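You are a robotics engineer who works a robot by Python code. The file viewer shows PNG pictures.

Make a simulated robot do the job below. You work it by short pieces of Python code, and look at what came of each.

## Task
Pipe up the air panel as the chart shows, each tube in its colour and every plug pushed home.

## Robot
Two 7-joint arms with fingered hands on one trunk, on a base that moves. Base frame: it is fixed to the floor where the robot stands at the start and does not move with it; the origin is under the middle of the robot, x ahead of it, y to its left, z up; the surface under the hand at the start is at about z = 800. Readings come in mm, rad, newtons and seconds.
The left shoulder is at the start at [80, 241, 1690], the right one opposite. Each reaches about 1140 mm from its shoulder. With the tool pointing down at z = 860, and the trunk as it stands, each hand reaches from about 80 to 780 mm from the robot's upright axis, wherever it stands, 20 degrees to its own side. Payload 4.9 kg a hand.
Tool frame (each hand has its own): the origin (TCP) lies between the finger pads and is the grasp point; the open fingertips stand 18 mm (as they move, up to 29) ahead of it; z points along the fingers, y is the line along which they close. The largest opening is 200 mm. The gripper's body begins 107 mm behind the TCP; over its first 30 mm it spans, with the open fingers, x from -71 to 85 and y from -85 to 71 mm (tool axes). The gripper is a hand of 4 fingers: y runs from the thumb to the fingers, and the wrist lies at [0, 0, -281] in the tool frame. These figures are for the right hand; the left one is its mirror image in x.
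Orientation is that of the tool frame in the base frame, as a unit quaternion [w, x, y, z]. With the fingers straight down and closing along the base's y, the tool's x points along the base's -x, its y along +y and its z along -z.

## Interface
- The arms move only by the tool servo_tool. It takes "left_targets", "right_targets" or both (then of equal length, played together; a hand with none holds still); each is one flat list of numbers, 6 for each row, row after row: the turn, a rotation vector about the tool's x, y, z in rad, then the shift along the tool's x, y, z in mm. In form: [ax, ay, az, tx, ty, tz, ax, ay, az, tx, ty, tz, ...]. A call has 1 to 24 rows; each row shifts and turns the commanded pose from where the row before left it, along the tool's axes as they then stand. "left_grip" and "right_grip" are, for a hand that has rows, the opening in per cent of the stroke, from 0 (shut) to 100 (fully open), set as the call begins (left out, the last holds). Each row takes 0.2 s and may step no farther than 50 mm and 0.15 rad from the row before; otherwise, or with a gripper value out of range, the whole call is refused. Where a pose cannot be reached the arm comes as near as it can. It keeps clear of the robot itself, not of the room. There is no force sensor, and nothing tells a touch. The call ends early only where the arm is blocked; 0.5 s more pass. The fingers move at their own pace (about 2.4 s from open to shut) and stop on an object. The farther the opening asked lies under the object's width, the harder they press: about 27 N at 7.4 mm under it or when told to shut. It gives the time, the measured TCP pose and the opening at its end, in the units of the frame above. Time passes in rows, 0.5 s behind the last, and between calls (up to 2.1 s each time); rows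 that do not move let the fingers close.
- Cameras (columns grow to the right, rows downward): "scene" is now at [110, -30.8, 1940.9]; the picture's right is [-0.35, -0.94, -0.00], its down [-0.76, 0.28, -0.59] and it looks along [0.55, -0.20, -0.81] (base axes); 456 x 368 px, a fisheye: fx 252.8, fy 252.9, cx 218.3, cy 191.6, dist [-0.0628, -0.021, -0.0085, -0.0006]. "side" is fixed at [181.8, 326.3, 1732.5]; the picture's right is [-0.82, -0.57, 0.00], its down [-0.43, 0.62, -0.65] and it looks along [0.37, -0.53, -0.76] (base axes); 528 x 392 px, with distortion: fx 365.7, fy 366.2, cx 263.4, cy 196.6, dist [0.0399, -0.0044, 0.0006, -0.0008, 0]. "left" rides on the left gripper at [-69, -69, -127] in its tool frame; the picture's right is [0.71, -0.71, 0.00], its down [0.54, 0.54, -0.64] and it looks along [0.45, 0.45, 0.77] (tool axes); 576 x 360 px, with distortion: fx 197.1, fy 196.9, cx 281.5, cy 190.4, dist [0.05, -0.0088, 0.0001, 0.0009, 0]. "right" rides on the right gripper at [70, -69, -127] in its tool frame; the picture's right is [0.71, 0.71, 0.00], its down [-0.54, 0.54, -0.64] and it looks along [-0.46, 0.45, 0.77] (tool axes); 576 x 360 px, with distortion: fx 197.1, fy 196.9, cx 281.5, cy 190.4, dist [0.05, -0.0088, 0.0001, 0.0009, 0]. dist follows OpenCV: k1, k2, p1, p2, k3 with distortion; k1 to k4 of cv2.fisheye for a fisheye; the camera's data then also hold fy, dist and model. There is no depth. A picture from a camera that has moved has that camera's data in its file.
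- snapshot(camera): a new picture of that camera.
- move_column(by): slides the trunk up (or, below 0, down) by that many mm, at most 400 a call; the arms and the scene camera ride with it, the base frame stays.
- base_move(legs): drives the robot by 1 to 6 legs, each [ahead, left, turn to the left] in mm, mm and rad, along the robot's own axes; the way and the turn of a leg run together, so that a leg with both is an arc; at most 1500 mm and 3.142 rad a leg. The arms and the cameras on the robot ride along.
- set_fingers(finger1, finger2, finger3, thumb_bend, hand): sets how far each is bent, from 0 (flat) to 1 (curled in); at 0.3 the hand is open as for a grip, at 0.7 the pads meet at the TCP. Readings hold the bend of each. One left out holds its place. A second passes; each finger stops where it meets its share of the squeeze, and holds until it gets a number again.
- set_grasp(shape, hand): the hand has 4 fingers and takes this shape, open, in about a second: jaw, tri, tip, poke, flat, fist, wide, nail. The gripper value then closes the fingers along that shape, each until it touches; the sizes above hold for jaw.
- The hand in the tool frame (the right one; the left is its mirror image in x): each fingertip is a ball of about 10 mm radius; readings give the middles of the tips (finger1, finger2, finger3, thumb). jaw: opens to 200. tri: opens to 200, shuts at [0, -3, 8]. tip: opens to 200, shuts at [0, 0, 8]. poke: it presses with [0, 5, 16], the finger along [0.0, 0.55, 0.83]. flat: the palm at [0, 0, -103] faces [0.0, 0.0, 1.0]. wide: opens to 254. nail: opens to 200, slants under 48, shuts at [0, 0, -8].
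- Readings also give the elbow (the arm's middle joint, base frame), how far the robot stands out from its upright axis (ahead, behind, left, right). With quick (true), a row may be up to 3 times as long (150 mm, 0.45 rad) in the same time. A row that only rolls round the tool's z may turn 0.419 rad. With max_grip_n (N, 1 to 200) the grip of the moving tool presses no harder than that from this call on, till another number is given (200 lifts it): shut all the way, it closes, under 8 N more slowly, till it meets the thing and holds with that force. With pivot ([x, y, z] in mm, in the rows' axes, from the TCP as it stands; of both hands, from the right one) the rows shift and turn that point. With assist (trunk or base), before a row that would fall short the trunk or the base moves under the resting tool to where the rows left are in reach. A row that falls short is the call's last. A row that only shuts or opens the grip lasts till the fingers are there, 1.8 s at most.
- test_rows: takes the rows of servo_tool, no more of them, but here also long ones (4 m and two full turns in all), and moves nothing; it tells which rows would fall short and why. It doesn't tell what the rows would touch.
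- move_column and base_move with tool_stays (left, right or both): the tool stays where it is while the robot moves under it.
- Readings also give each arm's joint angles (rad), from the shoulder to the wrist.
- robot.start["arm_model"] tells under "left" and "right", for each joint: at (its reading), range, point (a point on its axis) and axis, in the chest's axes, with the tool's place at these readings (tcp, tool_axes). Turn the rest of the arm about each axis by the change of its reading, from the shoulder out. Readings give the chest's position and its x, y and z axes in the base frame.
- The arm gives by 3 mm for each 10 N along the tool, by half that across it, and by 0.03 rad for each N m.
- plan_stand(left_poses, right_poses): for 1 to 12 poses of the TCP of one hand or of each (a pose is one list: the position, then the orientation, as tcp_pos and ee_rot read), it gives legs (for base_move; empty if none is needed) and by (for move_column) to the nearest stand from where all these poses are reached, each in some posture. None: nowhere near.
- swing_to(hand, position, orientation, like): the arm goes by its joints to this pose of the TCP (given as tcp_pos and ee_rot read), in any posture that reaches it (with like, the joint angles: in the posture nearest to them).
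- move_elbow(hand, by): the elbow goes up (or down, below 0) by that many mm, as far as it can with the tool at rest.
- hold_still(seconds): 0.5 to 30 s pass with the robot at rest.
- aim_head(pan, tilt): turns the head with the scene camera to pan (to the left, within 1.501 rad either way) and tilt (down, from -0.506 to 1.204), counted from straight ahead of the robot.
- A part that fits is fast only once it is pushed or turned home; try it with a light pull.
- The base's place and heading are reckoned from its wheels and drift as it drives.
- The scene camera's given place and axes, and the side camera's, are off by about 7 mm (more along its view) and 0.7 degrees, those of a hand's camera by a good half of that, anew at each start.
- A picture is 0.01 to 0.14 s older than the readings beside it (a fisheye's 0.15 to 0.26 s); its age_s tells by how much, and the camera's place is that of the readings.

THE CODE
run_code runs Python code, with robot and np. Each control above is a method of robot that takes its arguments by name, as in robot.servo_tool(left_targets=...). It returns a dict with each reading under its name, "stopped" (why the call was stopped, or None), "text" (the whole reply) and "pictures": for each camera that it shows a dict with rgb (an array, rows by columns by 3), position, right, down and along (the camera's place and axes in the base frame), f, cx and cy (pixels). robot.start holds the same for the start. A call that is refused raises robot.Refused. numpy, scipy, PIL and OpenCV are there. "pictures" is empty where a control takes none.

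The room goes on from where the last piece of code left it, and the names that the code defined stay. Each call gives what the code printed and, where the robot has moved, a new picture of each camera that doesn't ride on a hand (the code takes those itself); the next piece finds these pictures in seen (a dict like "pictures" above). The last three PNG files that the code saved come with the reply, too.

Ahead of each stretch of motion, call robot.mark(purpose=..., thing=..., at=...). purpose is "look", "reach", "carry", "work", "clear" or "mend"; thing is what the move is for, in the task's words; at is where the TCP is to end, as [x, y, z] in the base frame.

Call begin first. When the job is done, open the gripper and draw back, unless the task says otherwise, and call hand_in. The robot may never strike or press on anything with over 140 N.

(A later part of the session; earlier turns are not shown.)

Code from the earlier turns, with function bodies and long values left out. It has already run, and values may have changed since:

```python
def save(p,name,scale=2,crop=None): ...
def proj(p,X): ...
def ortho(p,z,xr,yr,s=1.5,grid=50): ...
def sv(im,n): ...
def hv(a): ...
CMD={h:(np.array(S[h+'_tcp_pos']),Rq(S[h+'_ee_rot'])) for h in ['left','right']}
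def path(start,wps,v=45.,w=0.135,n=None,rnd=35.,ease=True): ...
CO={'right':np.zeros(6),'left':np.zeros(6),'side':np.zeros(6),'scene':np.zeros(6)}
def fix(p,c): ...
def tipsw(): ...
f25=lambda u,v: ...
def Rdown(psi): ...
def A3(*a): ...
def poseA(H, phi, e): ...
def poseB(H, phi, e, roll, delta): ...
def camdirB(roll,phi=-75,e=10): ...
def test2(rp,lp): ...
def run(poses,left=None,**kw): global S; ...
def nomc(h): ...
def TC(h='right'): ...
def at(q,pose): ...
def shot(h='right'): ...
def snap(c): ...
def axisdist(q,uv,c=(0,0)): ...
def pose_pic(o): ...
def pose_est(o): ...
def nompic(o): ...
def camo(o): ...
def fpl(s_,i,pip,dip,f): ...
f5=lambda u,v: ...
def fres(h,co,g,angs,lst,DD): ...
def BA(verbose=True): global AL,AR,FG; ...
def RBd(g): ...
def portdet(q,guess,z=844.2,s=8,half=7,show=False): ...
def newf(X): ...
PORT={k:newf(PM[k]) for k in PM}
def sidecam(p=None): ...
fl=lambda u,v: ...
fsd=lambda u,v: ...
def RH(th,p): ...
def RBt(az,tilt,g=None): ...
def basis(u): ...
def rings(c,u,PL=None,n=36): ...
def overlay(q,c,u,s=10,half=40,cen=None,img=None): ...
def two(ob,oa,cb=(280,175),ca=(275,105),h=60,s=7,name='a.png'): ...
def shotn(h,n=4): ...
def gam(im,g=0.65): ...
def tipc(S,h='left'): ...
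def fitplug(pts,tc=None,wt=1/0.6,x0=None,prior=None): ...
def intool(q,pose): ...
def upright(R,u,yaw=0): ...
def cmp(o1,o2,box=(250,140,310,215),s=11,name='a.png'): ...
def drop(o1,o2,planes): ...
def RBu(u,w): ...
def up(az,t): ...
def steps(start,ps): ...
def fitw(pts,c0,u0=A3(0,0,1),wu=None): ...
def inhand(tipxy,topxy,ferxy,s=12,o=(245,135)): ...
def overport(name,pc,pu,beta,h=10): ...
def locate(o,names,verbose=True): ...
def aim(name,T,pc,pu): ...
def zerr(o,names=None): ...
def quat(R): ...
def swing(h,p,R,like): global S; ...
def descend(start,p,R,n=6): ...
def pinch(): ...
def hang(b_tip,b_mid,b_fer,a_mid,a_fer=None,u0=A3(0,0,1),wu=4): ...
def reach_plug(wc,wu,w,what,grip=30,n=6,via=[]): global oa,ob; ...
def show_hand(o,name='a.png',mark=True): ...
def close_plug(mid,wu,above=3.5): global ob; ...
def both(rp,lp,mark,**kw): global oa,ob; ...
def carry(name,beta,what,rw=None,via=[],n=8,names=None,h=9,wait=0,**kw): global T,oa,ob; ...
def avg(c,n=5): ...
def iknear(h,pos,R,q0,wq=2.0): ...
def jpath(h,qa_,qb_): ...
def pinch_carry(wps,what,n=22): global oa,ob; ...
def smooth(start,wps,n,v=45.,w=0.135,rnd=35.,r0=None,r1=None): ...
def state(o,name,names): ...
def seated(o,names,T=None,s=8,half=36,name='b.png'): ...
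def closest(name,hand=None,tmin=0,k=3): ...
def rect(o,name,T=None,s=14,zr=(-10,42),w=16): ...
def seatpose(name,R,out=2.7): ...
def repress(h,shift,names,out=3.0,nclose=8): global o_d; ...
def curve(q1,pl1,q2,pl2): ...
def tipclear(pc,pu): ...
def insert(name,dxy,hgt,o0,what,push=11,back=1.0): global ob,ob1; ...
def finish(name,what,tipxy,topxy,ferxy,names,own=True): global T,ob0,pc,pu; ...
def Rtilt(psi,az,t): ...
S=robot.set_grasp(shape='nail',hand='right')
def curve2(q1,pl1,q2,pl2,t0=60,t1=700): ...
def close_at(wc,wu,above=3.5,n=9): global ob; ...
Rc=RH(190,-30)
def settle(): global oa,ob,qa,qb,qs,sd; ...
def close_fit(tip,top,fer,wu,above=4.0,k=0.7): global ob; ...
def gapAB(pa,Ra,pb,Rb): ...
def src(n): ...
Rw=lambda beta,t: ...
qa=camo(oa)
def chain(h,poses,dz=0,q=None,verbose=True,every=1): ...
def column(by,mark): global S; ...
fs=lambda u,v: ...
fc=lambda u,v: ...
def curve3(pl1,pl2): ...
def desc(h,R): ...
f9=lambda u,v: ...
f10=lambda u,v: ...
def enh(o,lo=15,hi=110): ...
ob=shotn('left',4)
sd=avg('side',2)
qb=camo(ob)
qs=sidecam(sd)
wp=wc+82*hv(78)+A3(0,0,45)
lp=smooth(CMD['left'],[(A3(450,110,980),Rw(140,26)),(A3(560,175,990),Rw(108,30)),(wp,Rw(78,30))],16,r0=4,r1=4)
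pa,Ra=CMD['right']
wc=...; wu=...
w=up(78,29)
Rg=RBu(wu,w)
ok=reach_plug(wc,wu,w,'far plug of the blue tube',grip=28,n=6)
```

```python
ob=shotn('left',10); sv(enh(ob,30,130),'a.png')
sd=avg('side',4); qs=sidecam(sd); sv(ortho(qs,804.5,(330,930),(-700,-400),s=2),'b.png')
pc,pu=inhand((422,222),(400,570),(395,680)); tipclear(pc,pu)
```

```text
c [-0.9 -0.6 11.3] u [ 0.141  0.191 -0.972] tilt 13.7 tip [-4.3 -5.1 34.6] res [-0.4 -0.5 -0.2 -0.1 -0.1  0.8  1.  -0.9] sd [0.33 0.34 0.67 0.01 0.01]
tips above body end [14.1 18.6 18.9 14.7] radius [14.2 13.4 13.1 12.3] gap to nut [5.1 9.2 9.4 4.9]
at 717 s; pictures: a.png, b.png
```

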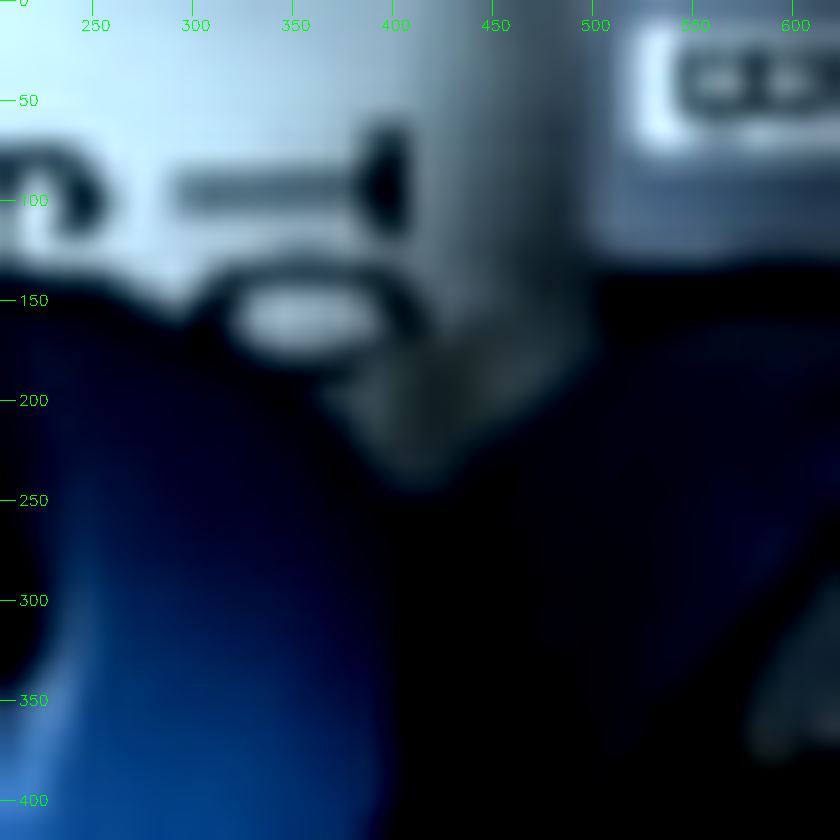

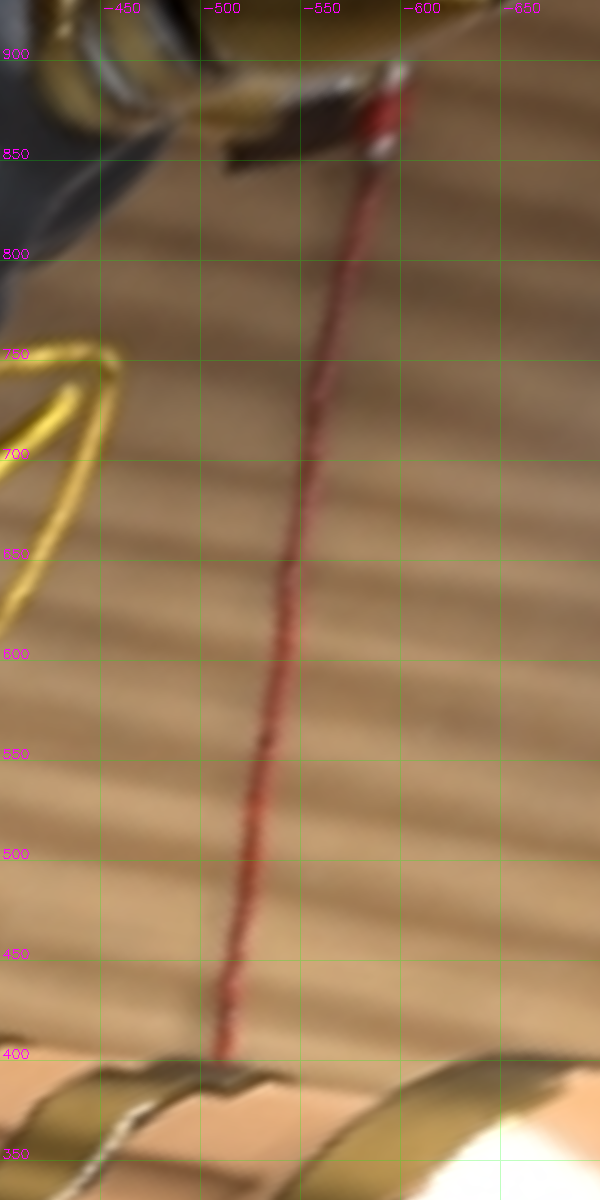

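```python
ta,Ra=CMD['right']
rw=smooth(CMD['right'],[(ta+A3(0,0,65),Ra),(A3(595,-230,1178),RH(203,-20)),(A3(660,-490,1075),RH(180,-8)),(A3(669,-550.5,875),Rdown(169))],21,r0=4,r1=5)
ok=carry('LA',81,'blue tube plug to LEFT TABLE A',rw=rw,via=[(PORT['LA']+A3(-8,10,88),None)],n=11,names=['SUP','P','LA'],wait=6,right_grip=8,max_grip_n=200)
```

```text
R (np.float64(46.8), np.float64(0.097))
L (np.float64(13.0), np.float64(0.04))
t 722.3 right [ 667.7 -552.   875.4] err [-1.3 -1.5  0.4] [-0.2 -0.1  0.2] q [0.89, 0.99, -2.07, 1.35, 1.01, -1.04, -0.61] w 16.4 chest 1650.0
t 722.3 left [710.7  99.5 890.8] err [4.1 1.6 0.4] [ 0.2 -0.  -0. ] q [0.75, 0.5, -0.81, 1.04, 0.58, -1.5, -2.62] w 10.9 chest 1650.0
[[-14.8, -0.4, 8.1], [-0.9, 13.6, 8.3], [12.9, -0.1, 7.3], [0.1, -12.3, 7.4]]
SUP [1.6 0.6] 54; P [1.1 0.4] 49; LA [2.4 1.4] 47; 
corr [-1.75 -0.69  0.12 -0.18 -0.38 -0.06] true-cmd [1.87 1.58 0.32] res [ 0.1 -0.4  0.4 -0.5 -1.3  1.3]
at 722 s; pictures: scene, side, a.png, b.png, c.png
```

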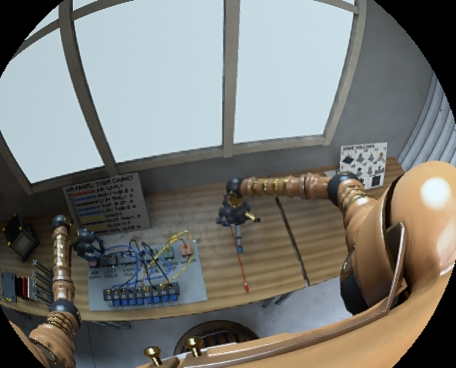

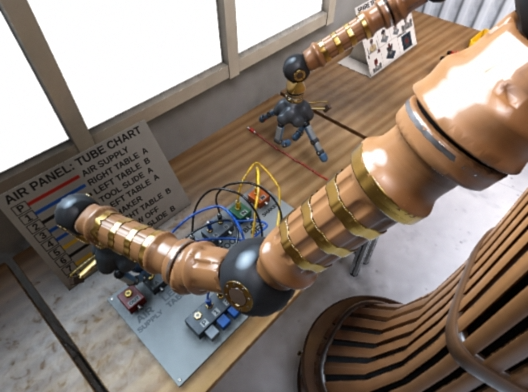

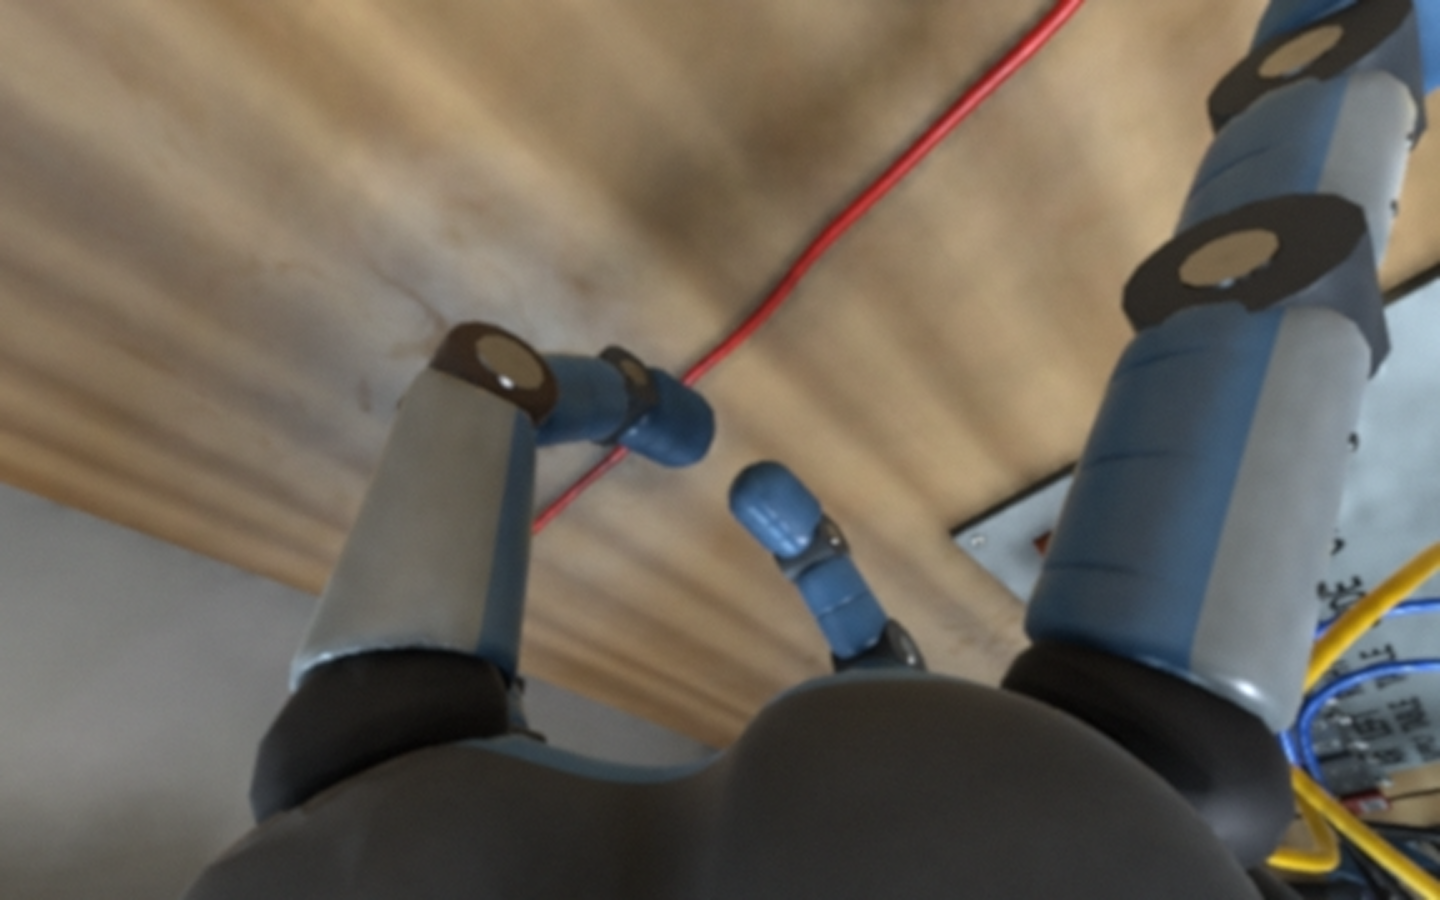

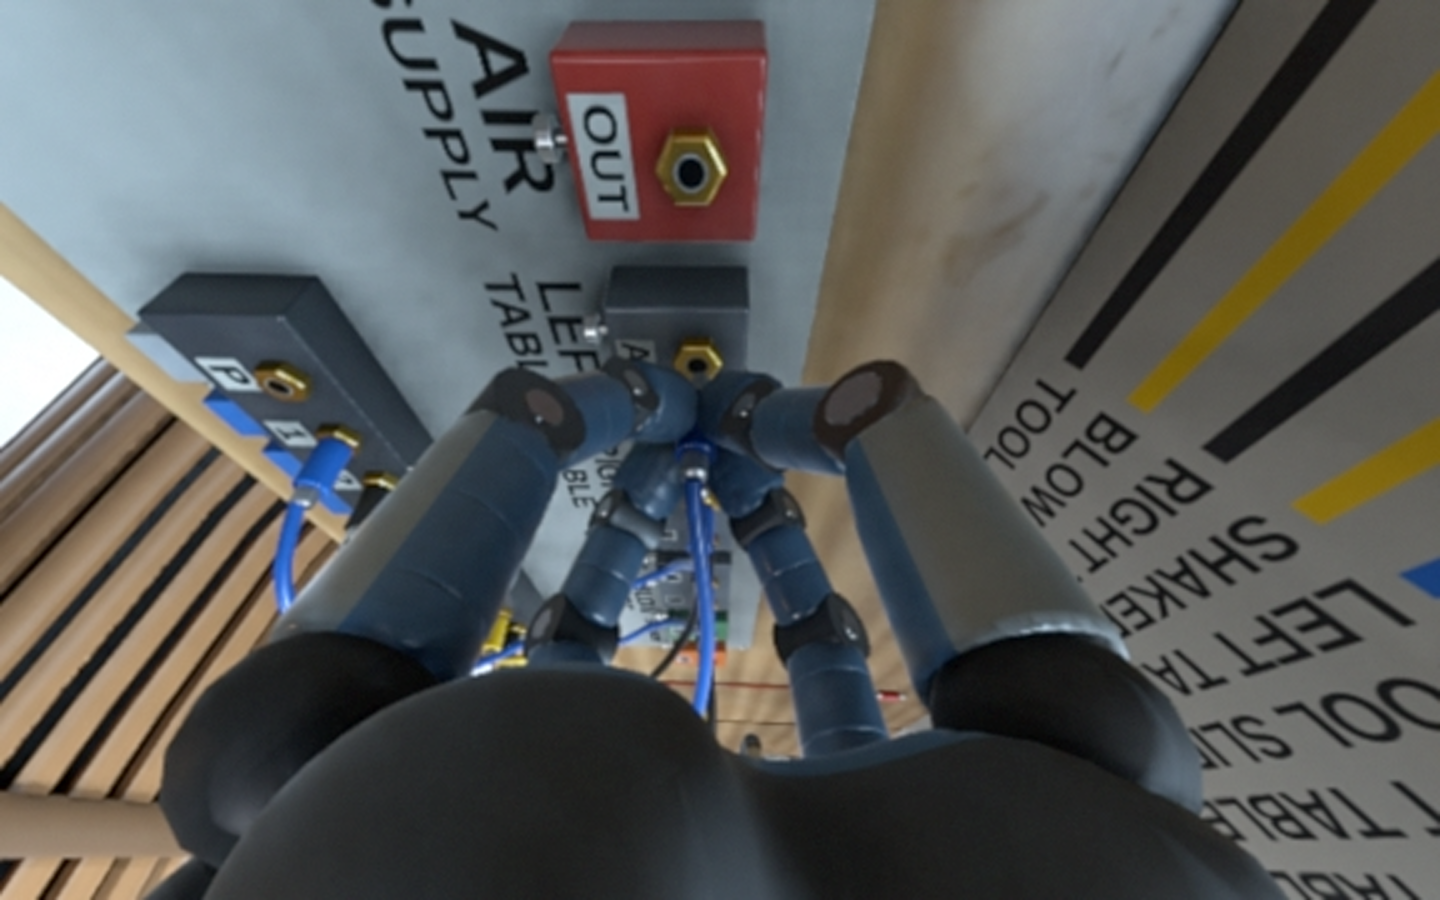

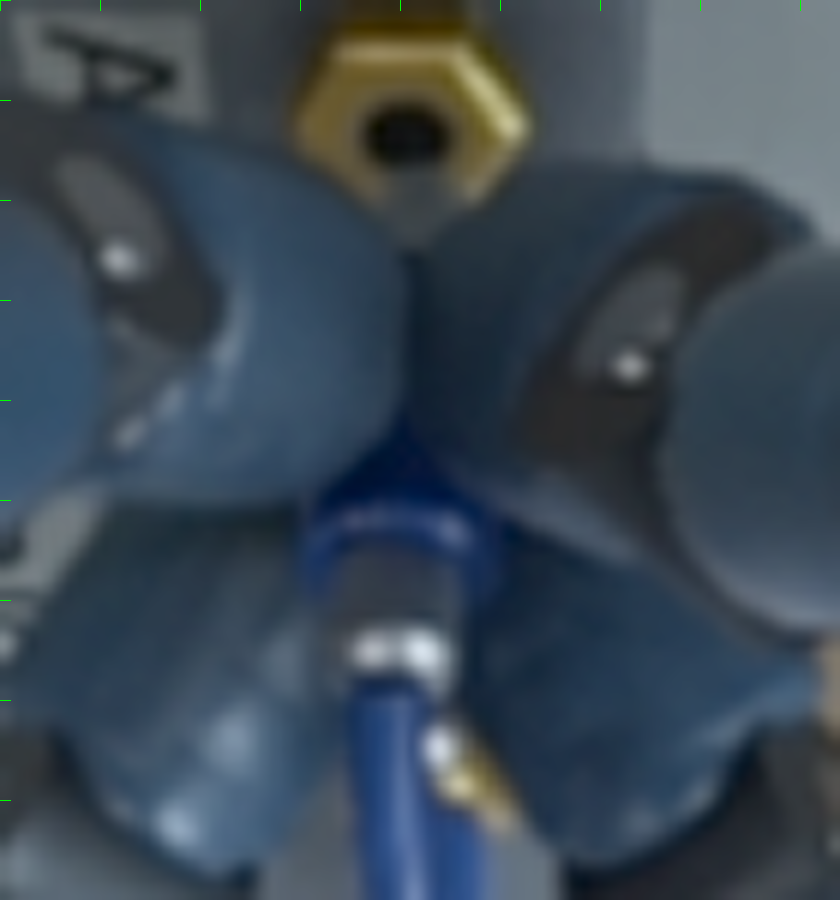

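```python
pc,pu=inhand((423,219),(400,568),(396,677))
for nm in (['SUP','P','LA'],['P','LA'],['LA'],['SUP','P']):
    T=locate(ob,nm,False); q=at(TC('left'),T); print(nm,'hole px',((proj(q,PORT['LA'])-[245,135]+.5)*12).round(),'seen ~ (407,136)'); print(aim('LA',T,pc,pu))
```

```text
c [-0.9 -0.7 11.5] u [ 0.142  0.193 -0.971] tilt 13.9 tip [-4.3 -5.3 34.8] res [-0.5 -0.4 -0.3 -0.1  0.   0.6  1.  -0.9] sd [0.33 0.34 0.67 0.01 0.01]

corr [-1.75 -0.69  0.12 -0.18 -0.38 -0.06] true-cmd [1.87 1.58 0.32] res [ 0.1 -0.4  0.4 -0.5 -1.3  1.3]
['SUP', 'P', 'LA'] hole px [408. 137.] seen ~ (407,136)
tip off [ 2.   1.8 12. ] axis [-0.004 -0.006  1.   ] body end above port 22.0
(array([-2.0216782 , -1.71912464,  0.        ]), np.float64(22.046169603100907))

corr [-1.88 -0.9   0.05 -0.13 -0.41 -0.19] true-cmd [1.73 1.37 0.25] res [ 0.3 -0.6 -1.1  1. ]
['P', 'LA'] hole px [409. 135.] seen ~ (407,136)
tip off [ 1.9  1.5 12. ] axis [-0.004 -0.006  1.   ] body end above port 22.0
(array([-1.88811879, -1.5124162 ,  0.        ]), np.float64(21.98061917352186))

corr [-1.85 -0.54  0.8  -0.06  0.19 -0.01] true-cmd [1.77 1.73 1.  ] res [-0.7  0.5]
['LA'] hole px [411. 133.] seen ~ (407,136)
tip off [ 1.9  1.9 12.7] axis [-0.002 -0.006  1.   ] body end above port 22.700000000000003
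(array([-1.86828563, -1.88022398,  0.        ]), np.float64(22.724011213294716))

corr [-1.44 -0.56 -0.02  0.02 -0.1   0.05] true-cmd [2.18 1.71 0.18] res [-0.5  0.4  0.1 -0.3]
['SUP', 'P'] hole px [405. 140.] seen ~ (407,136)
tip off [ 2.3  1.9 11.9] axis [-0.003 -0.006  1.   ] body end above port 21.9
(array([-2.30416727, -1.86561257,  0.        ]), np.float64(21.908323890096426))
at 722 s; pictures: none, as the robot has not moved
```

```python
finish('LA','blue tube plug into LEFT TABLE A',(423,219),(400,568),(396,677),['SUP','P'],own=True)
oa=shotn('right',3); sv(ortho(camo(oa),804.5,(590,750),(-630,-470),s=5,grid=20),'b.png')
```

```text
corr [-1.75 -0.69  0.12 -0.18 -0.38 -0.06] true-cmd [1.87 1.58 0.32] res [ 0.1 -0.4  0.4 -0.5 -1.3  1.3]
c [-0.9 -0.7 11.5] u [ 0.142  0.193 -0.971] tilt 13.9 tip [-4.3 -5.3 34.8] res [-0.5 -0.4 -0.3 -0.1  0.   0.6  1.  -0.9] sd [0.33 0.34 0.67 0.01 0.01]
tip off [ 2.   1.8 12. ] axis [-0.004 -0.006  1.   ] body end above port 22.0
t 723.6 left [708.3  97.  876.6] err [3.7 0.8 2.2] [ 0.2 -0.  -0. ] q [0.74, 0.5, -0.81, 1.0, 0.58, -1.46, -2.63] w 11.0 chest 1650.0
entry lag [-0.4 -0.5  2.4]
t 725.4 left [708.3  97.8 870. ] err [3.7 1.6 2.6] [ 0.2  0.1 -0. ] q [0.73, 0.5, -0.8, 0.97, 0.58, -1.44, -2.63] w 11.3 chest 1649.2
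rest lag [ 0.5 -0.1  2. ] [[-14.8, -0.4, 8.1], [-1.0, 13.7, 7.4], [12.9, -0.1, 7.3], [0.1, -12.3, 7.4]]

corr [-3.47 -2.   -1.67  0.16 -1.44 -0.36] true-cmd [0.65 0.2  0.51] res [-1.4  1.6  0.3 -1.7]
body end above port [-1.3 -1.5 -0.8] cam lag [-1.2 -1.4  0.2]
at 725 s; pictures: scene, side, a.png, b.png
```

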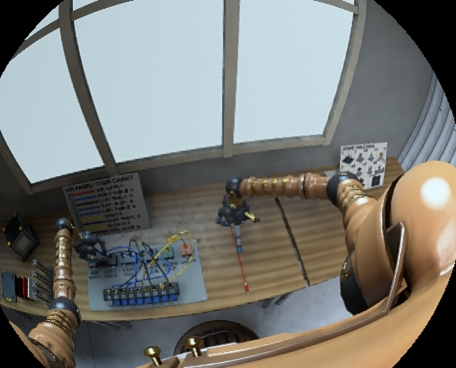

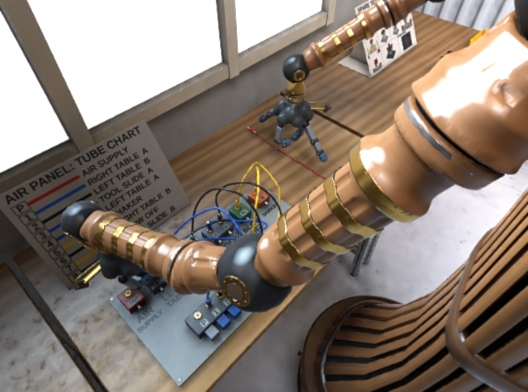

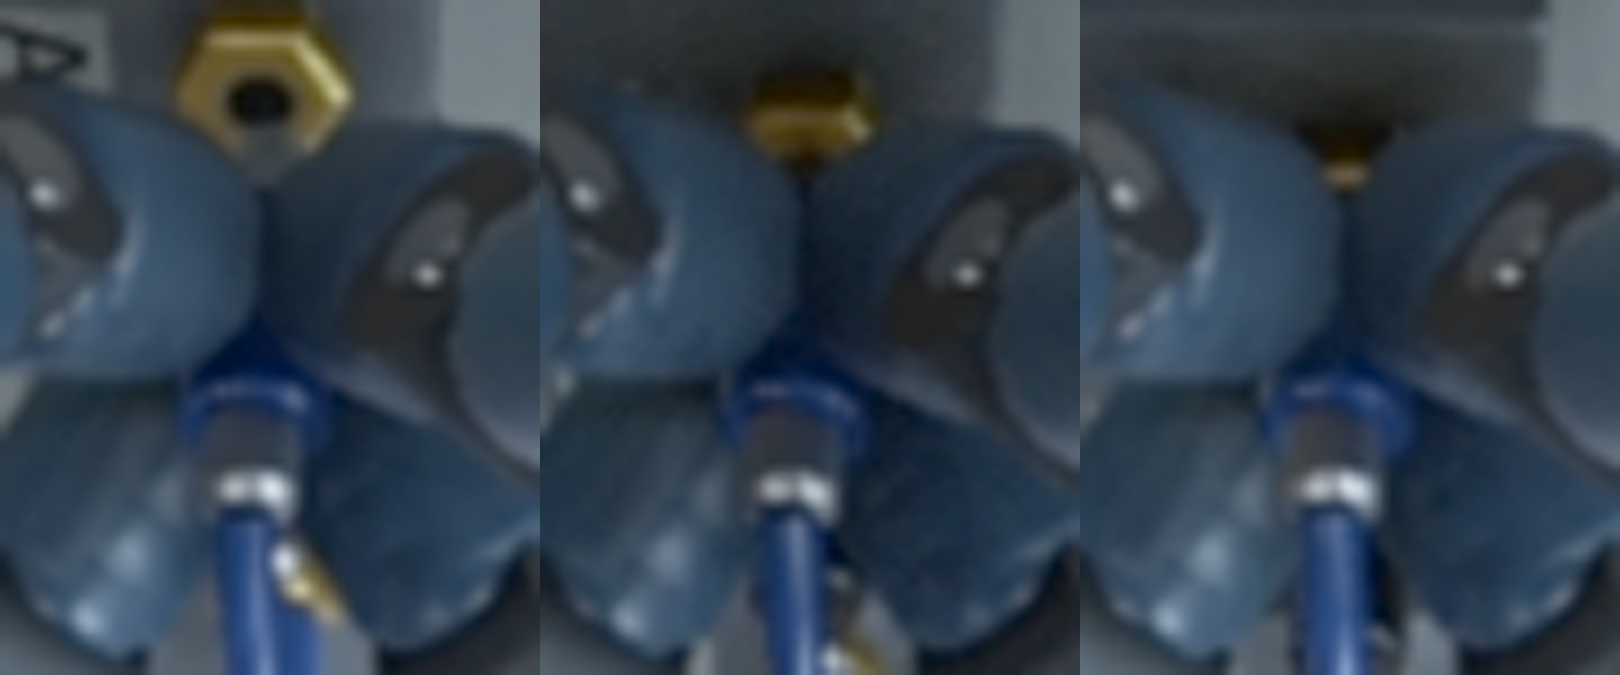

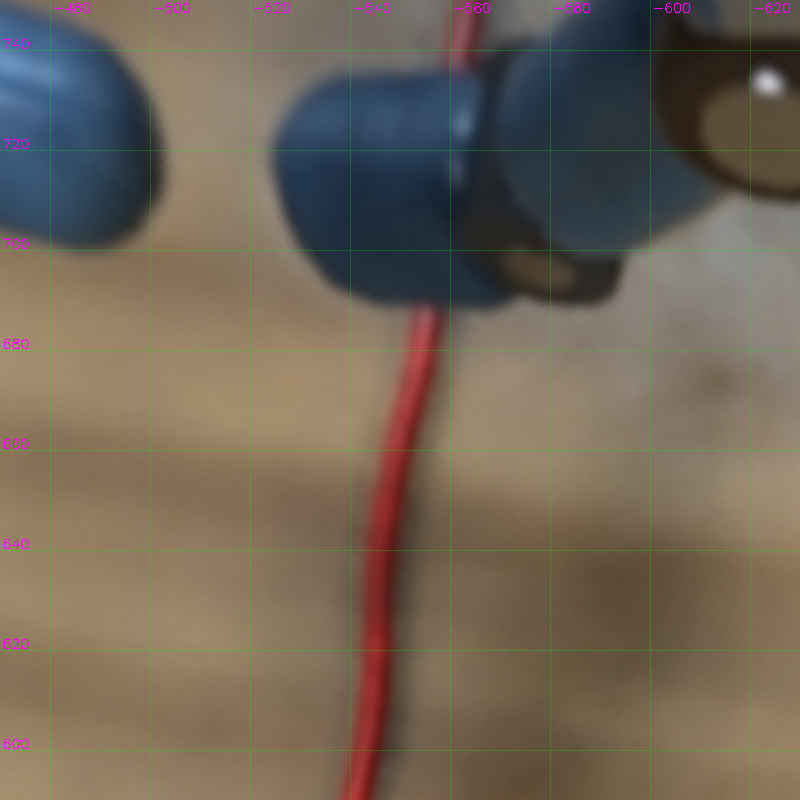

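```python
t0,R0=CMD['left']
lp=[(t0,R0)]*2+path((t0,R0),[(t0+A3(0,3,30),R0),(PORT['LA']+A3(-14,85,98),Rw(93,22))],n=7,rnd=12)
pp=A3(670,-551,802.5)
rp=descend(CMD['right'],pp,Rdown(168),9)
ok=both(rp,lp,('reach','red tube',pp),left_grip=28)
ob=shotn('left',6); T=locate(ob,['SUP','P'])
sv(np.hstack([rect(ob,n_,T,9,(-16,50),15) for n_ in ['LA','LB','1','2']]),'c.png')
oa=shotn('right',2); sv(ortho(camo(oa),804.5,(590,750),(-630,-470),s=5,grid=20),'a.png')
```

```text
R (np.float64(10.1), np.float64(0.003))
L (np.float64(20.8), np.float64(0.059))
t 727.6 right [ 669.2 -550.3  804.3] err [-0.8  0.7  1.8] [-0.2  0.   0.3] q [0.8, 0.88, -2.04, 1.1, 1.03, -0.93, -0.7] w 16.4 chest 1649.3
t 727.6 left [694.5 181.9 942.6] err [2.8 0.5 0.4] [ 0.2 -0.2  0.3] q [0.93, 0.5, -0.71, 1.12, 0.69, -1.6, -2.61] w 55.9 chest 1649.3
SUP [1.4 0.2] 92; P [-6.9 -0.8] 11; 
corr [-1.09 -0.22  0.02 -0.05  0.23 -0.05] true-cmd [2.53 0.63 0.85] res [-0.5  0. ]
at 728 s; pictures: scene, side, b.png, c.png, a.png
```

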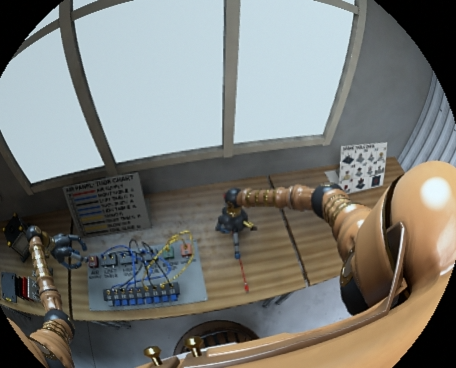

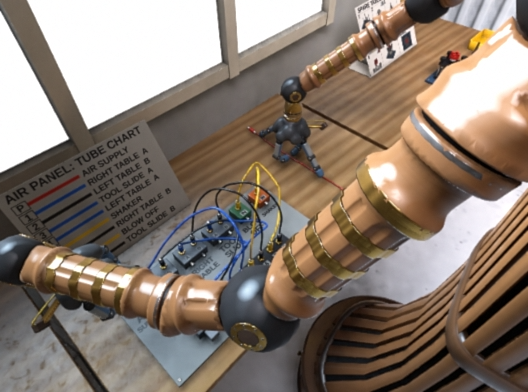

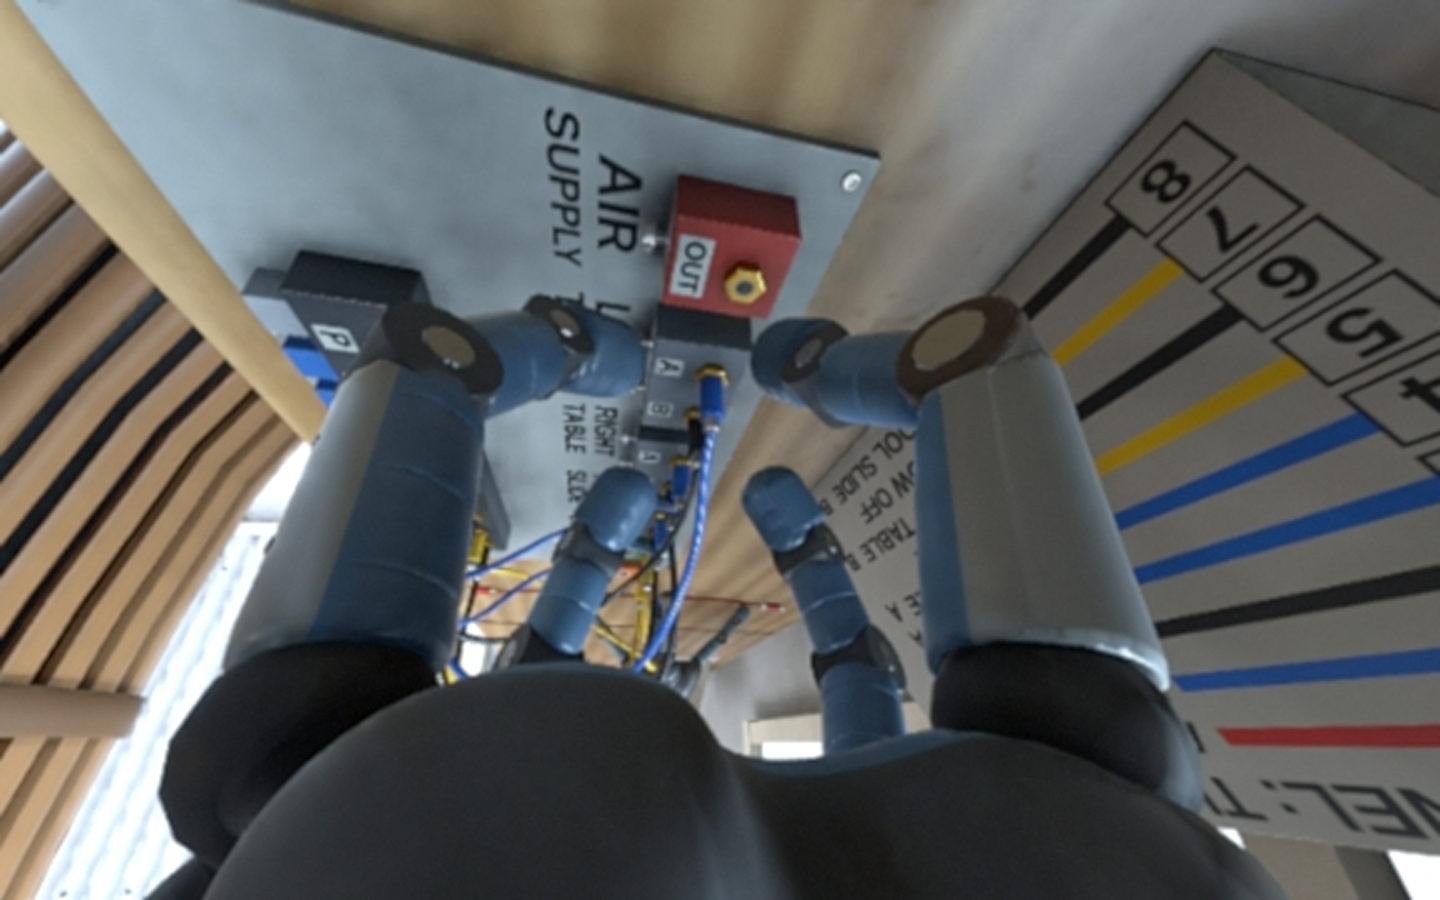

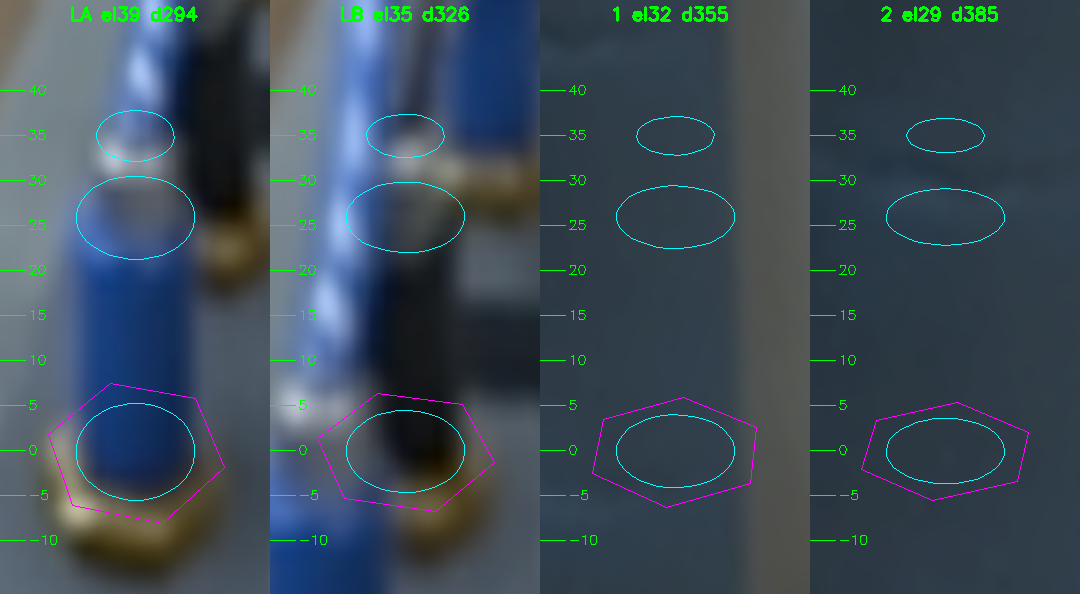

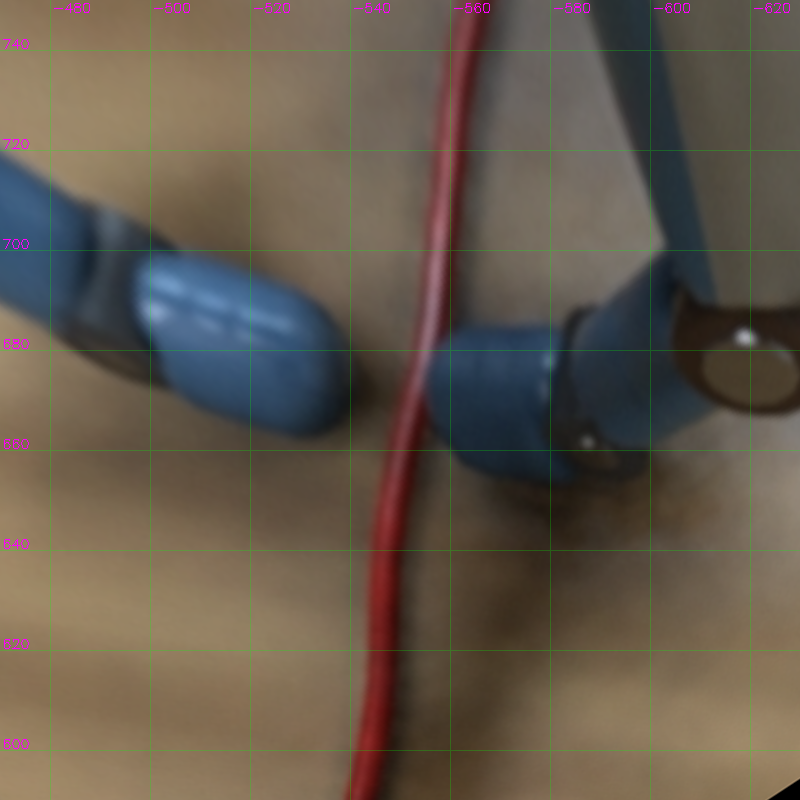

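```python
what='red tube for P to AIR SUPPLY'
oa=pinch_carry([(A3(577,180,1178),None)],what); print(S['right_fingertips']); save(oa['p'],'a.png',2.5)
sd=avg('side',4); save(sd,'b.png',7,crop=(140,150,320,320))
sc=avg('scene',5); save(sc,'c.png',8,crop=(70,205,220,320))
```

```text
t 729.0 right [ 670.2 -548.7  803.7] err [0.2 2.3 1.2] [-0.2  0.   0.3] q [0.8, 0.88, -2.04, 1.11, 1.03, -0.93, -0.7] w 0.0 chest 1649.3
[[145.2, 0.1, -12.3], [0.0, 8.3, -6.9], [-145.2, 0.2, -12.0], [0.0, -8.2, -7.2]]
t 730.9 right [ 668.1 -550.3  873.4] err [-1.9  0.7  0.9] [-0.2  0.   0.3] q [0.89, 0.98, -2.06, 1.34, 1.01, -1.04, -0.6] w 0.0 chest 1648.5
[[121.3, -0.6, 3.0], [-0.9, 9.3, -6.1], [-121.6, -0.1, 4.0], [-0.3, -8.3, -6.0]]
at 732 s; pictures: scene, side, a.png, b.png, c.png
```

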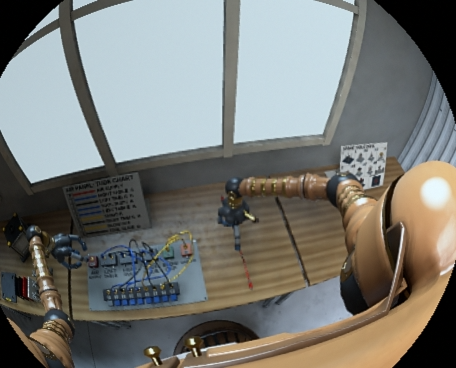

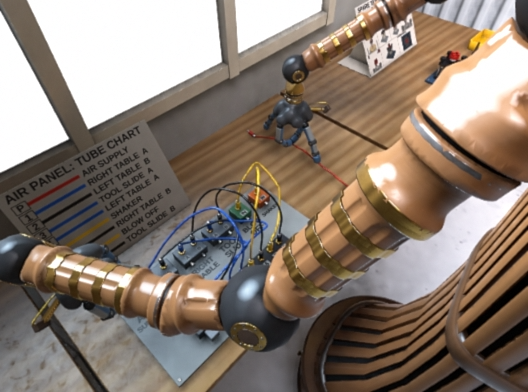

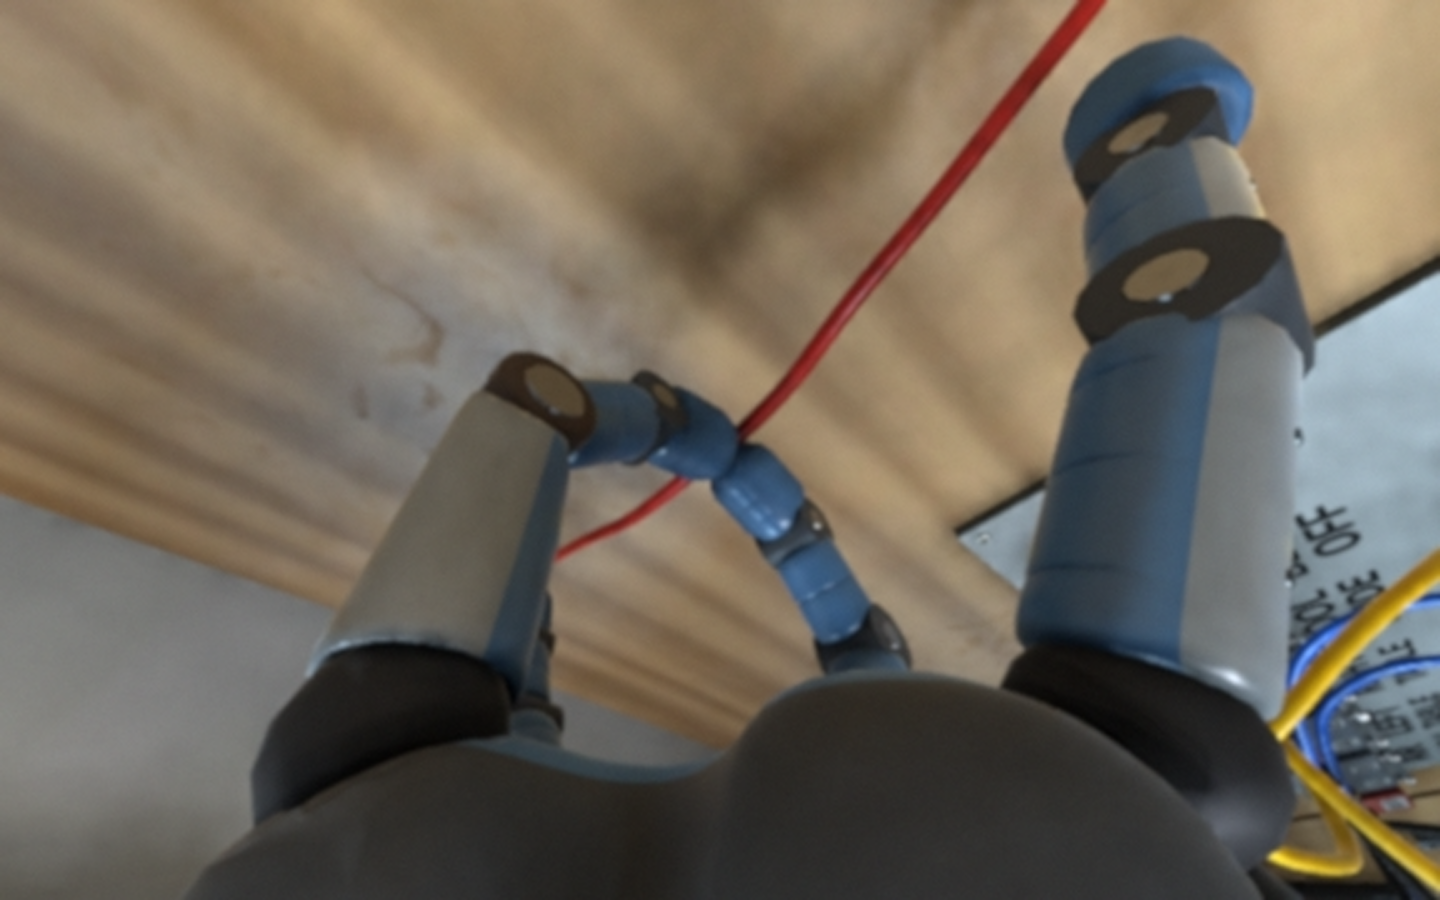

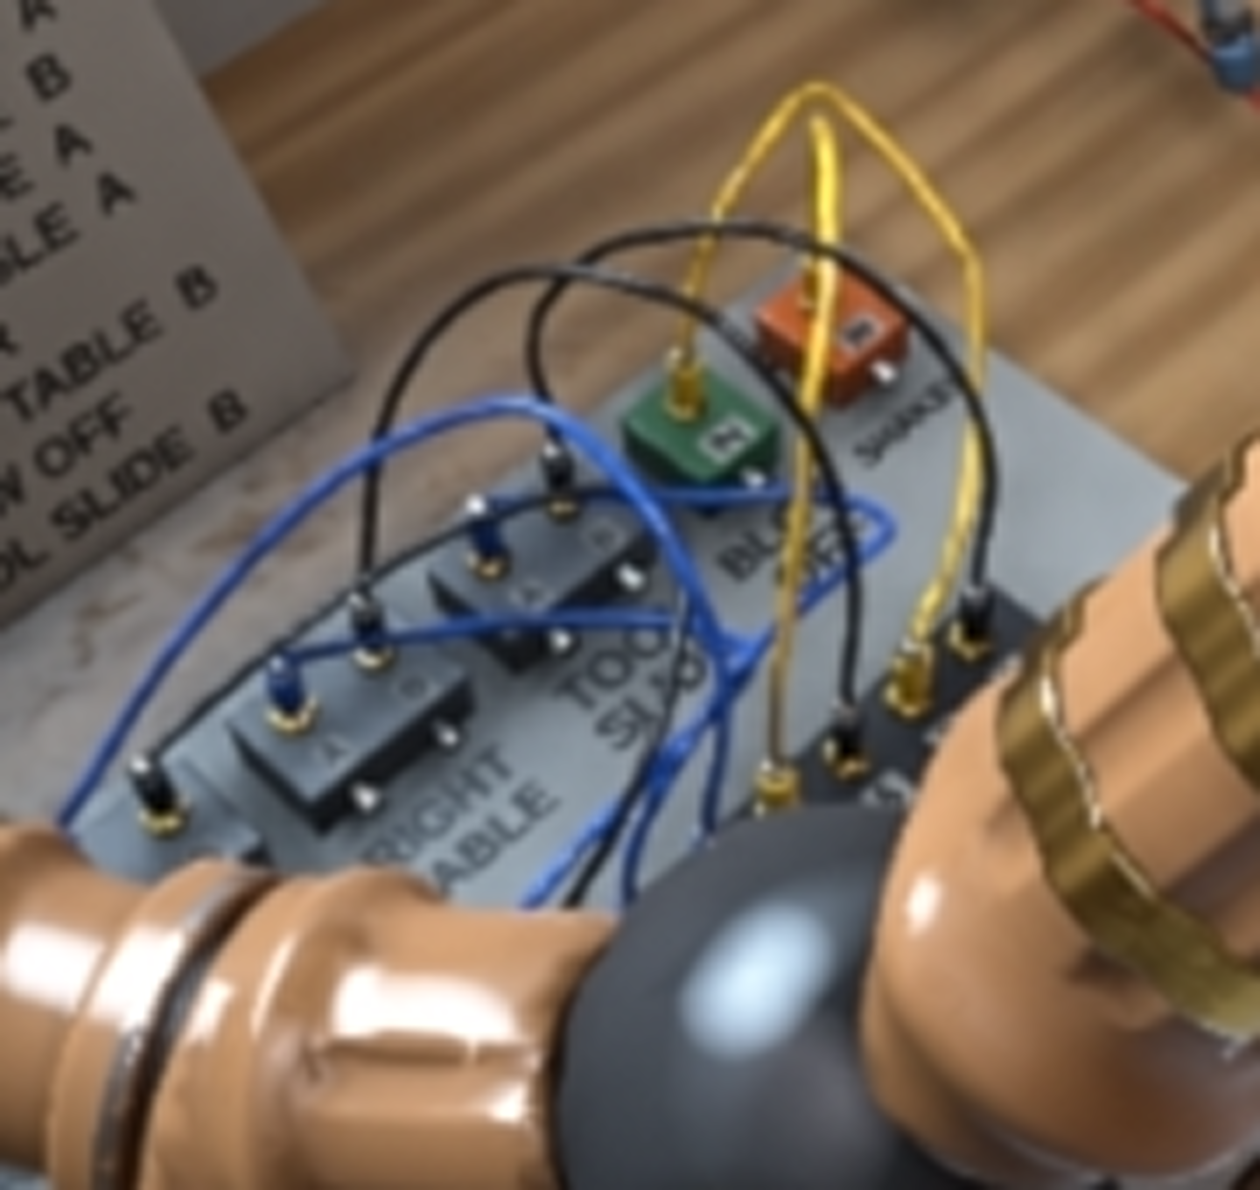

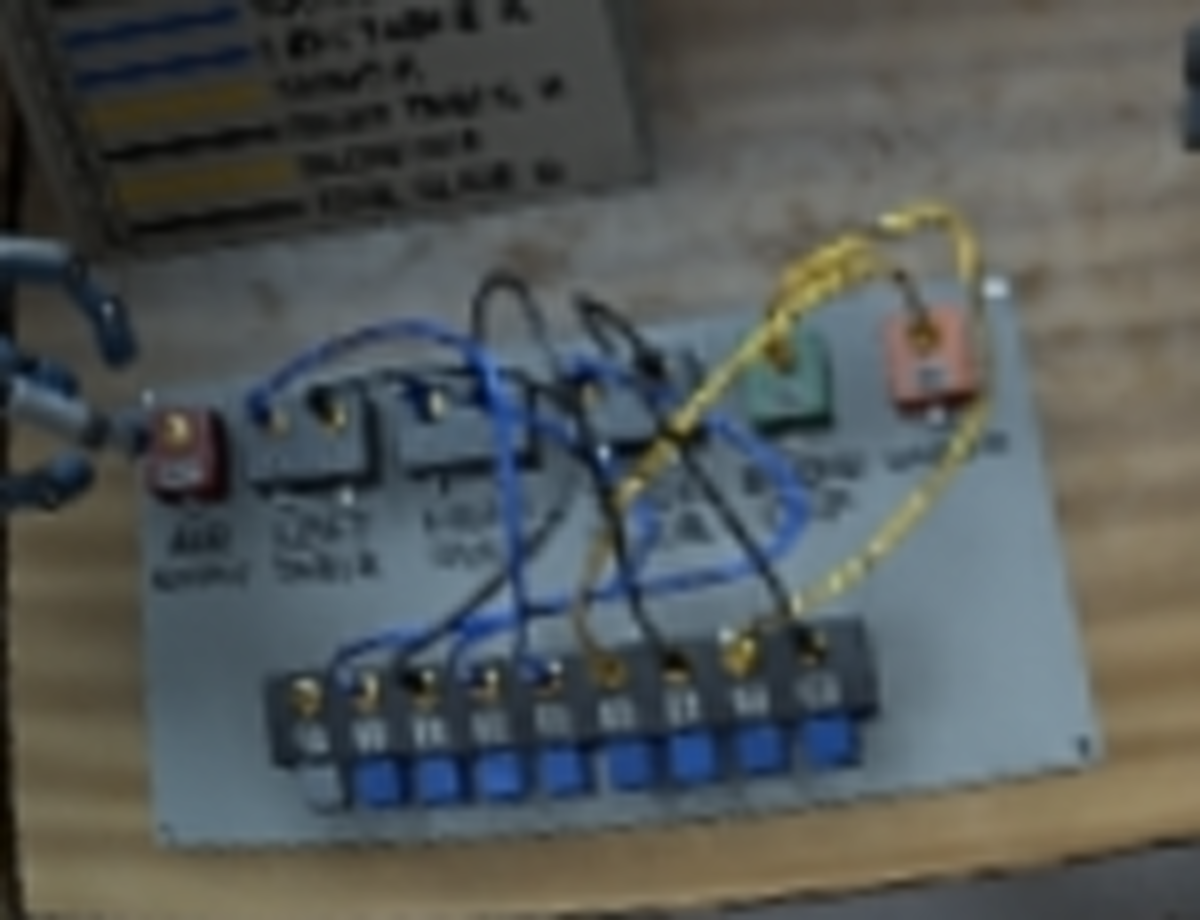

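```python
qs=sidecam(sd); qc=fix(sc,CO['scene']); offc=proj(qc,PORT['P'])-fc(305,693); print(offc)
L4=curve3([(708,820),(722,700),(690,590),(640,495),(570,425),(500,402),(400,440),(300,515),(180,660),(90,790)],[(525,660),(518,600),(510,500),(500,410),(480,355),(430,325),(370,332),(300,365),(260,398)])
x,y=CMD['right'][0][:2]
w1=[(A3(x-8,y,1000),RH(176,-8)),(A3(650,y+30,1125),RH(183,-22)),(A3(555,-375,1235),Rc)]
rp=smooth(CMD['right'],w1,16,r0=4,r1=5)
lp=smooth(CMD['left'],[(A3(600,228,985),Rw(112,26)),(A3(445,180,985),Rw(142,29))],14,r0=5,r1=6)
ok=both(rp,lp,('carry',what,w1[-1][0]))
sd=avg('side',2); save(sd,'c.png',2.5); print(S['right_fingertips'])
```

```text
[0.00202988 0.23008432]
(708, 820) [504. -43. 888.] 0.0
(722, 700) [507. -60. 945.] 0.1
(690, 590) [529. -73. 980.] 0.1
(640, 495) [ 558.  -84. 1003.] 0.1
(570, 425) [ 594.  -89. 1011.] 0.1
(500, 402) [ 623.  -85. 1009.] 0.1
(400, 440) [654. -62. 987.] 0.0
(300, 515) [ 626.    9. 1042.] 0.0
(180, 660) [676.  40. 950.] 0.0
(90, 790) [703.  78. 886.] 0.0
R (np.float64(40.1), np.float64(0.085))
L (np.float64(31.1), np.float64(0.102))
t 735.6 right [ 556.  -374.5 1236. ] err [1.  0.5 1. ] [-0.3 -0.   0.3] q [0.93, 1.21, -1.99, 2.52, 0.5, -1.58, -0.12] w 0.0 chest 1649.4
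t 735.6 left [447.7 179.5 986.8] err [ 2.7 -0.5  1.8] [0.1 0.1 0.1] q [1.44, -0.25, -0.39, 1.97, 0.42, -1.79, -2.42] w 55.9 chest 1649.4
[[121.6, 0.2, 4.7], [-0.9, 9.3, -6.1], [-121.6, -0.1, 4.0], [-0.3, -8.3, -6.0]]
at 738 s; pictures: scene, side, a.png, b.png, c.png
```

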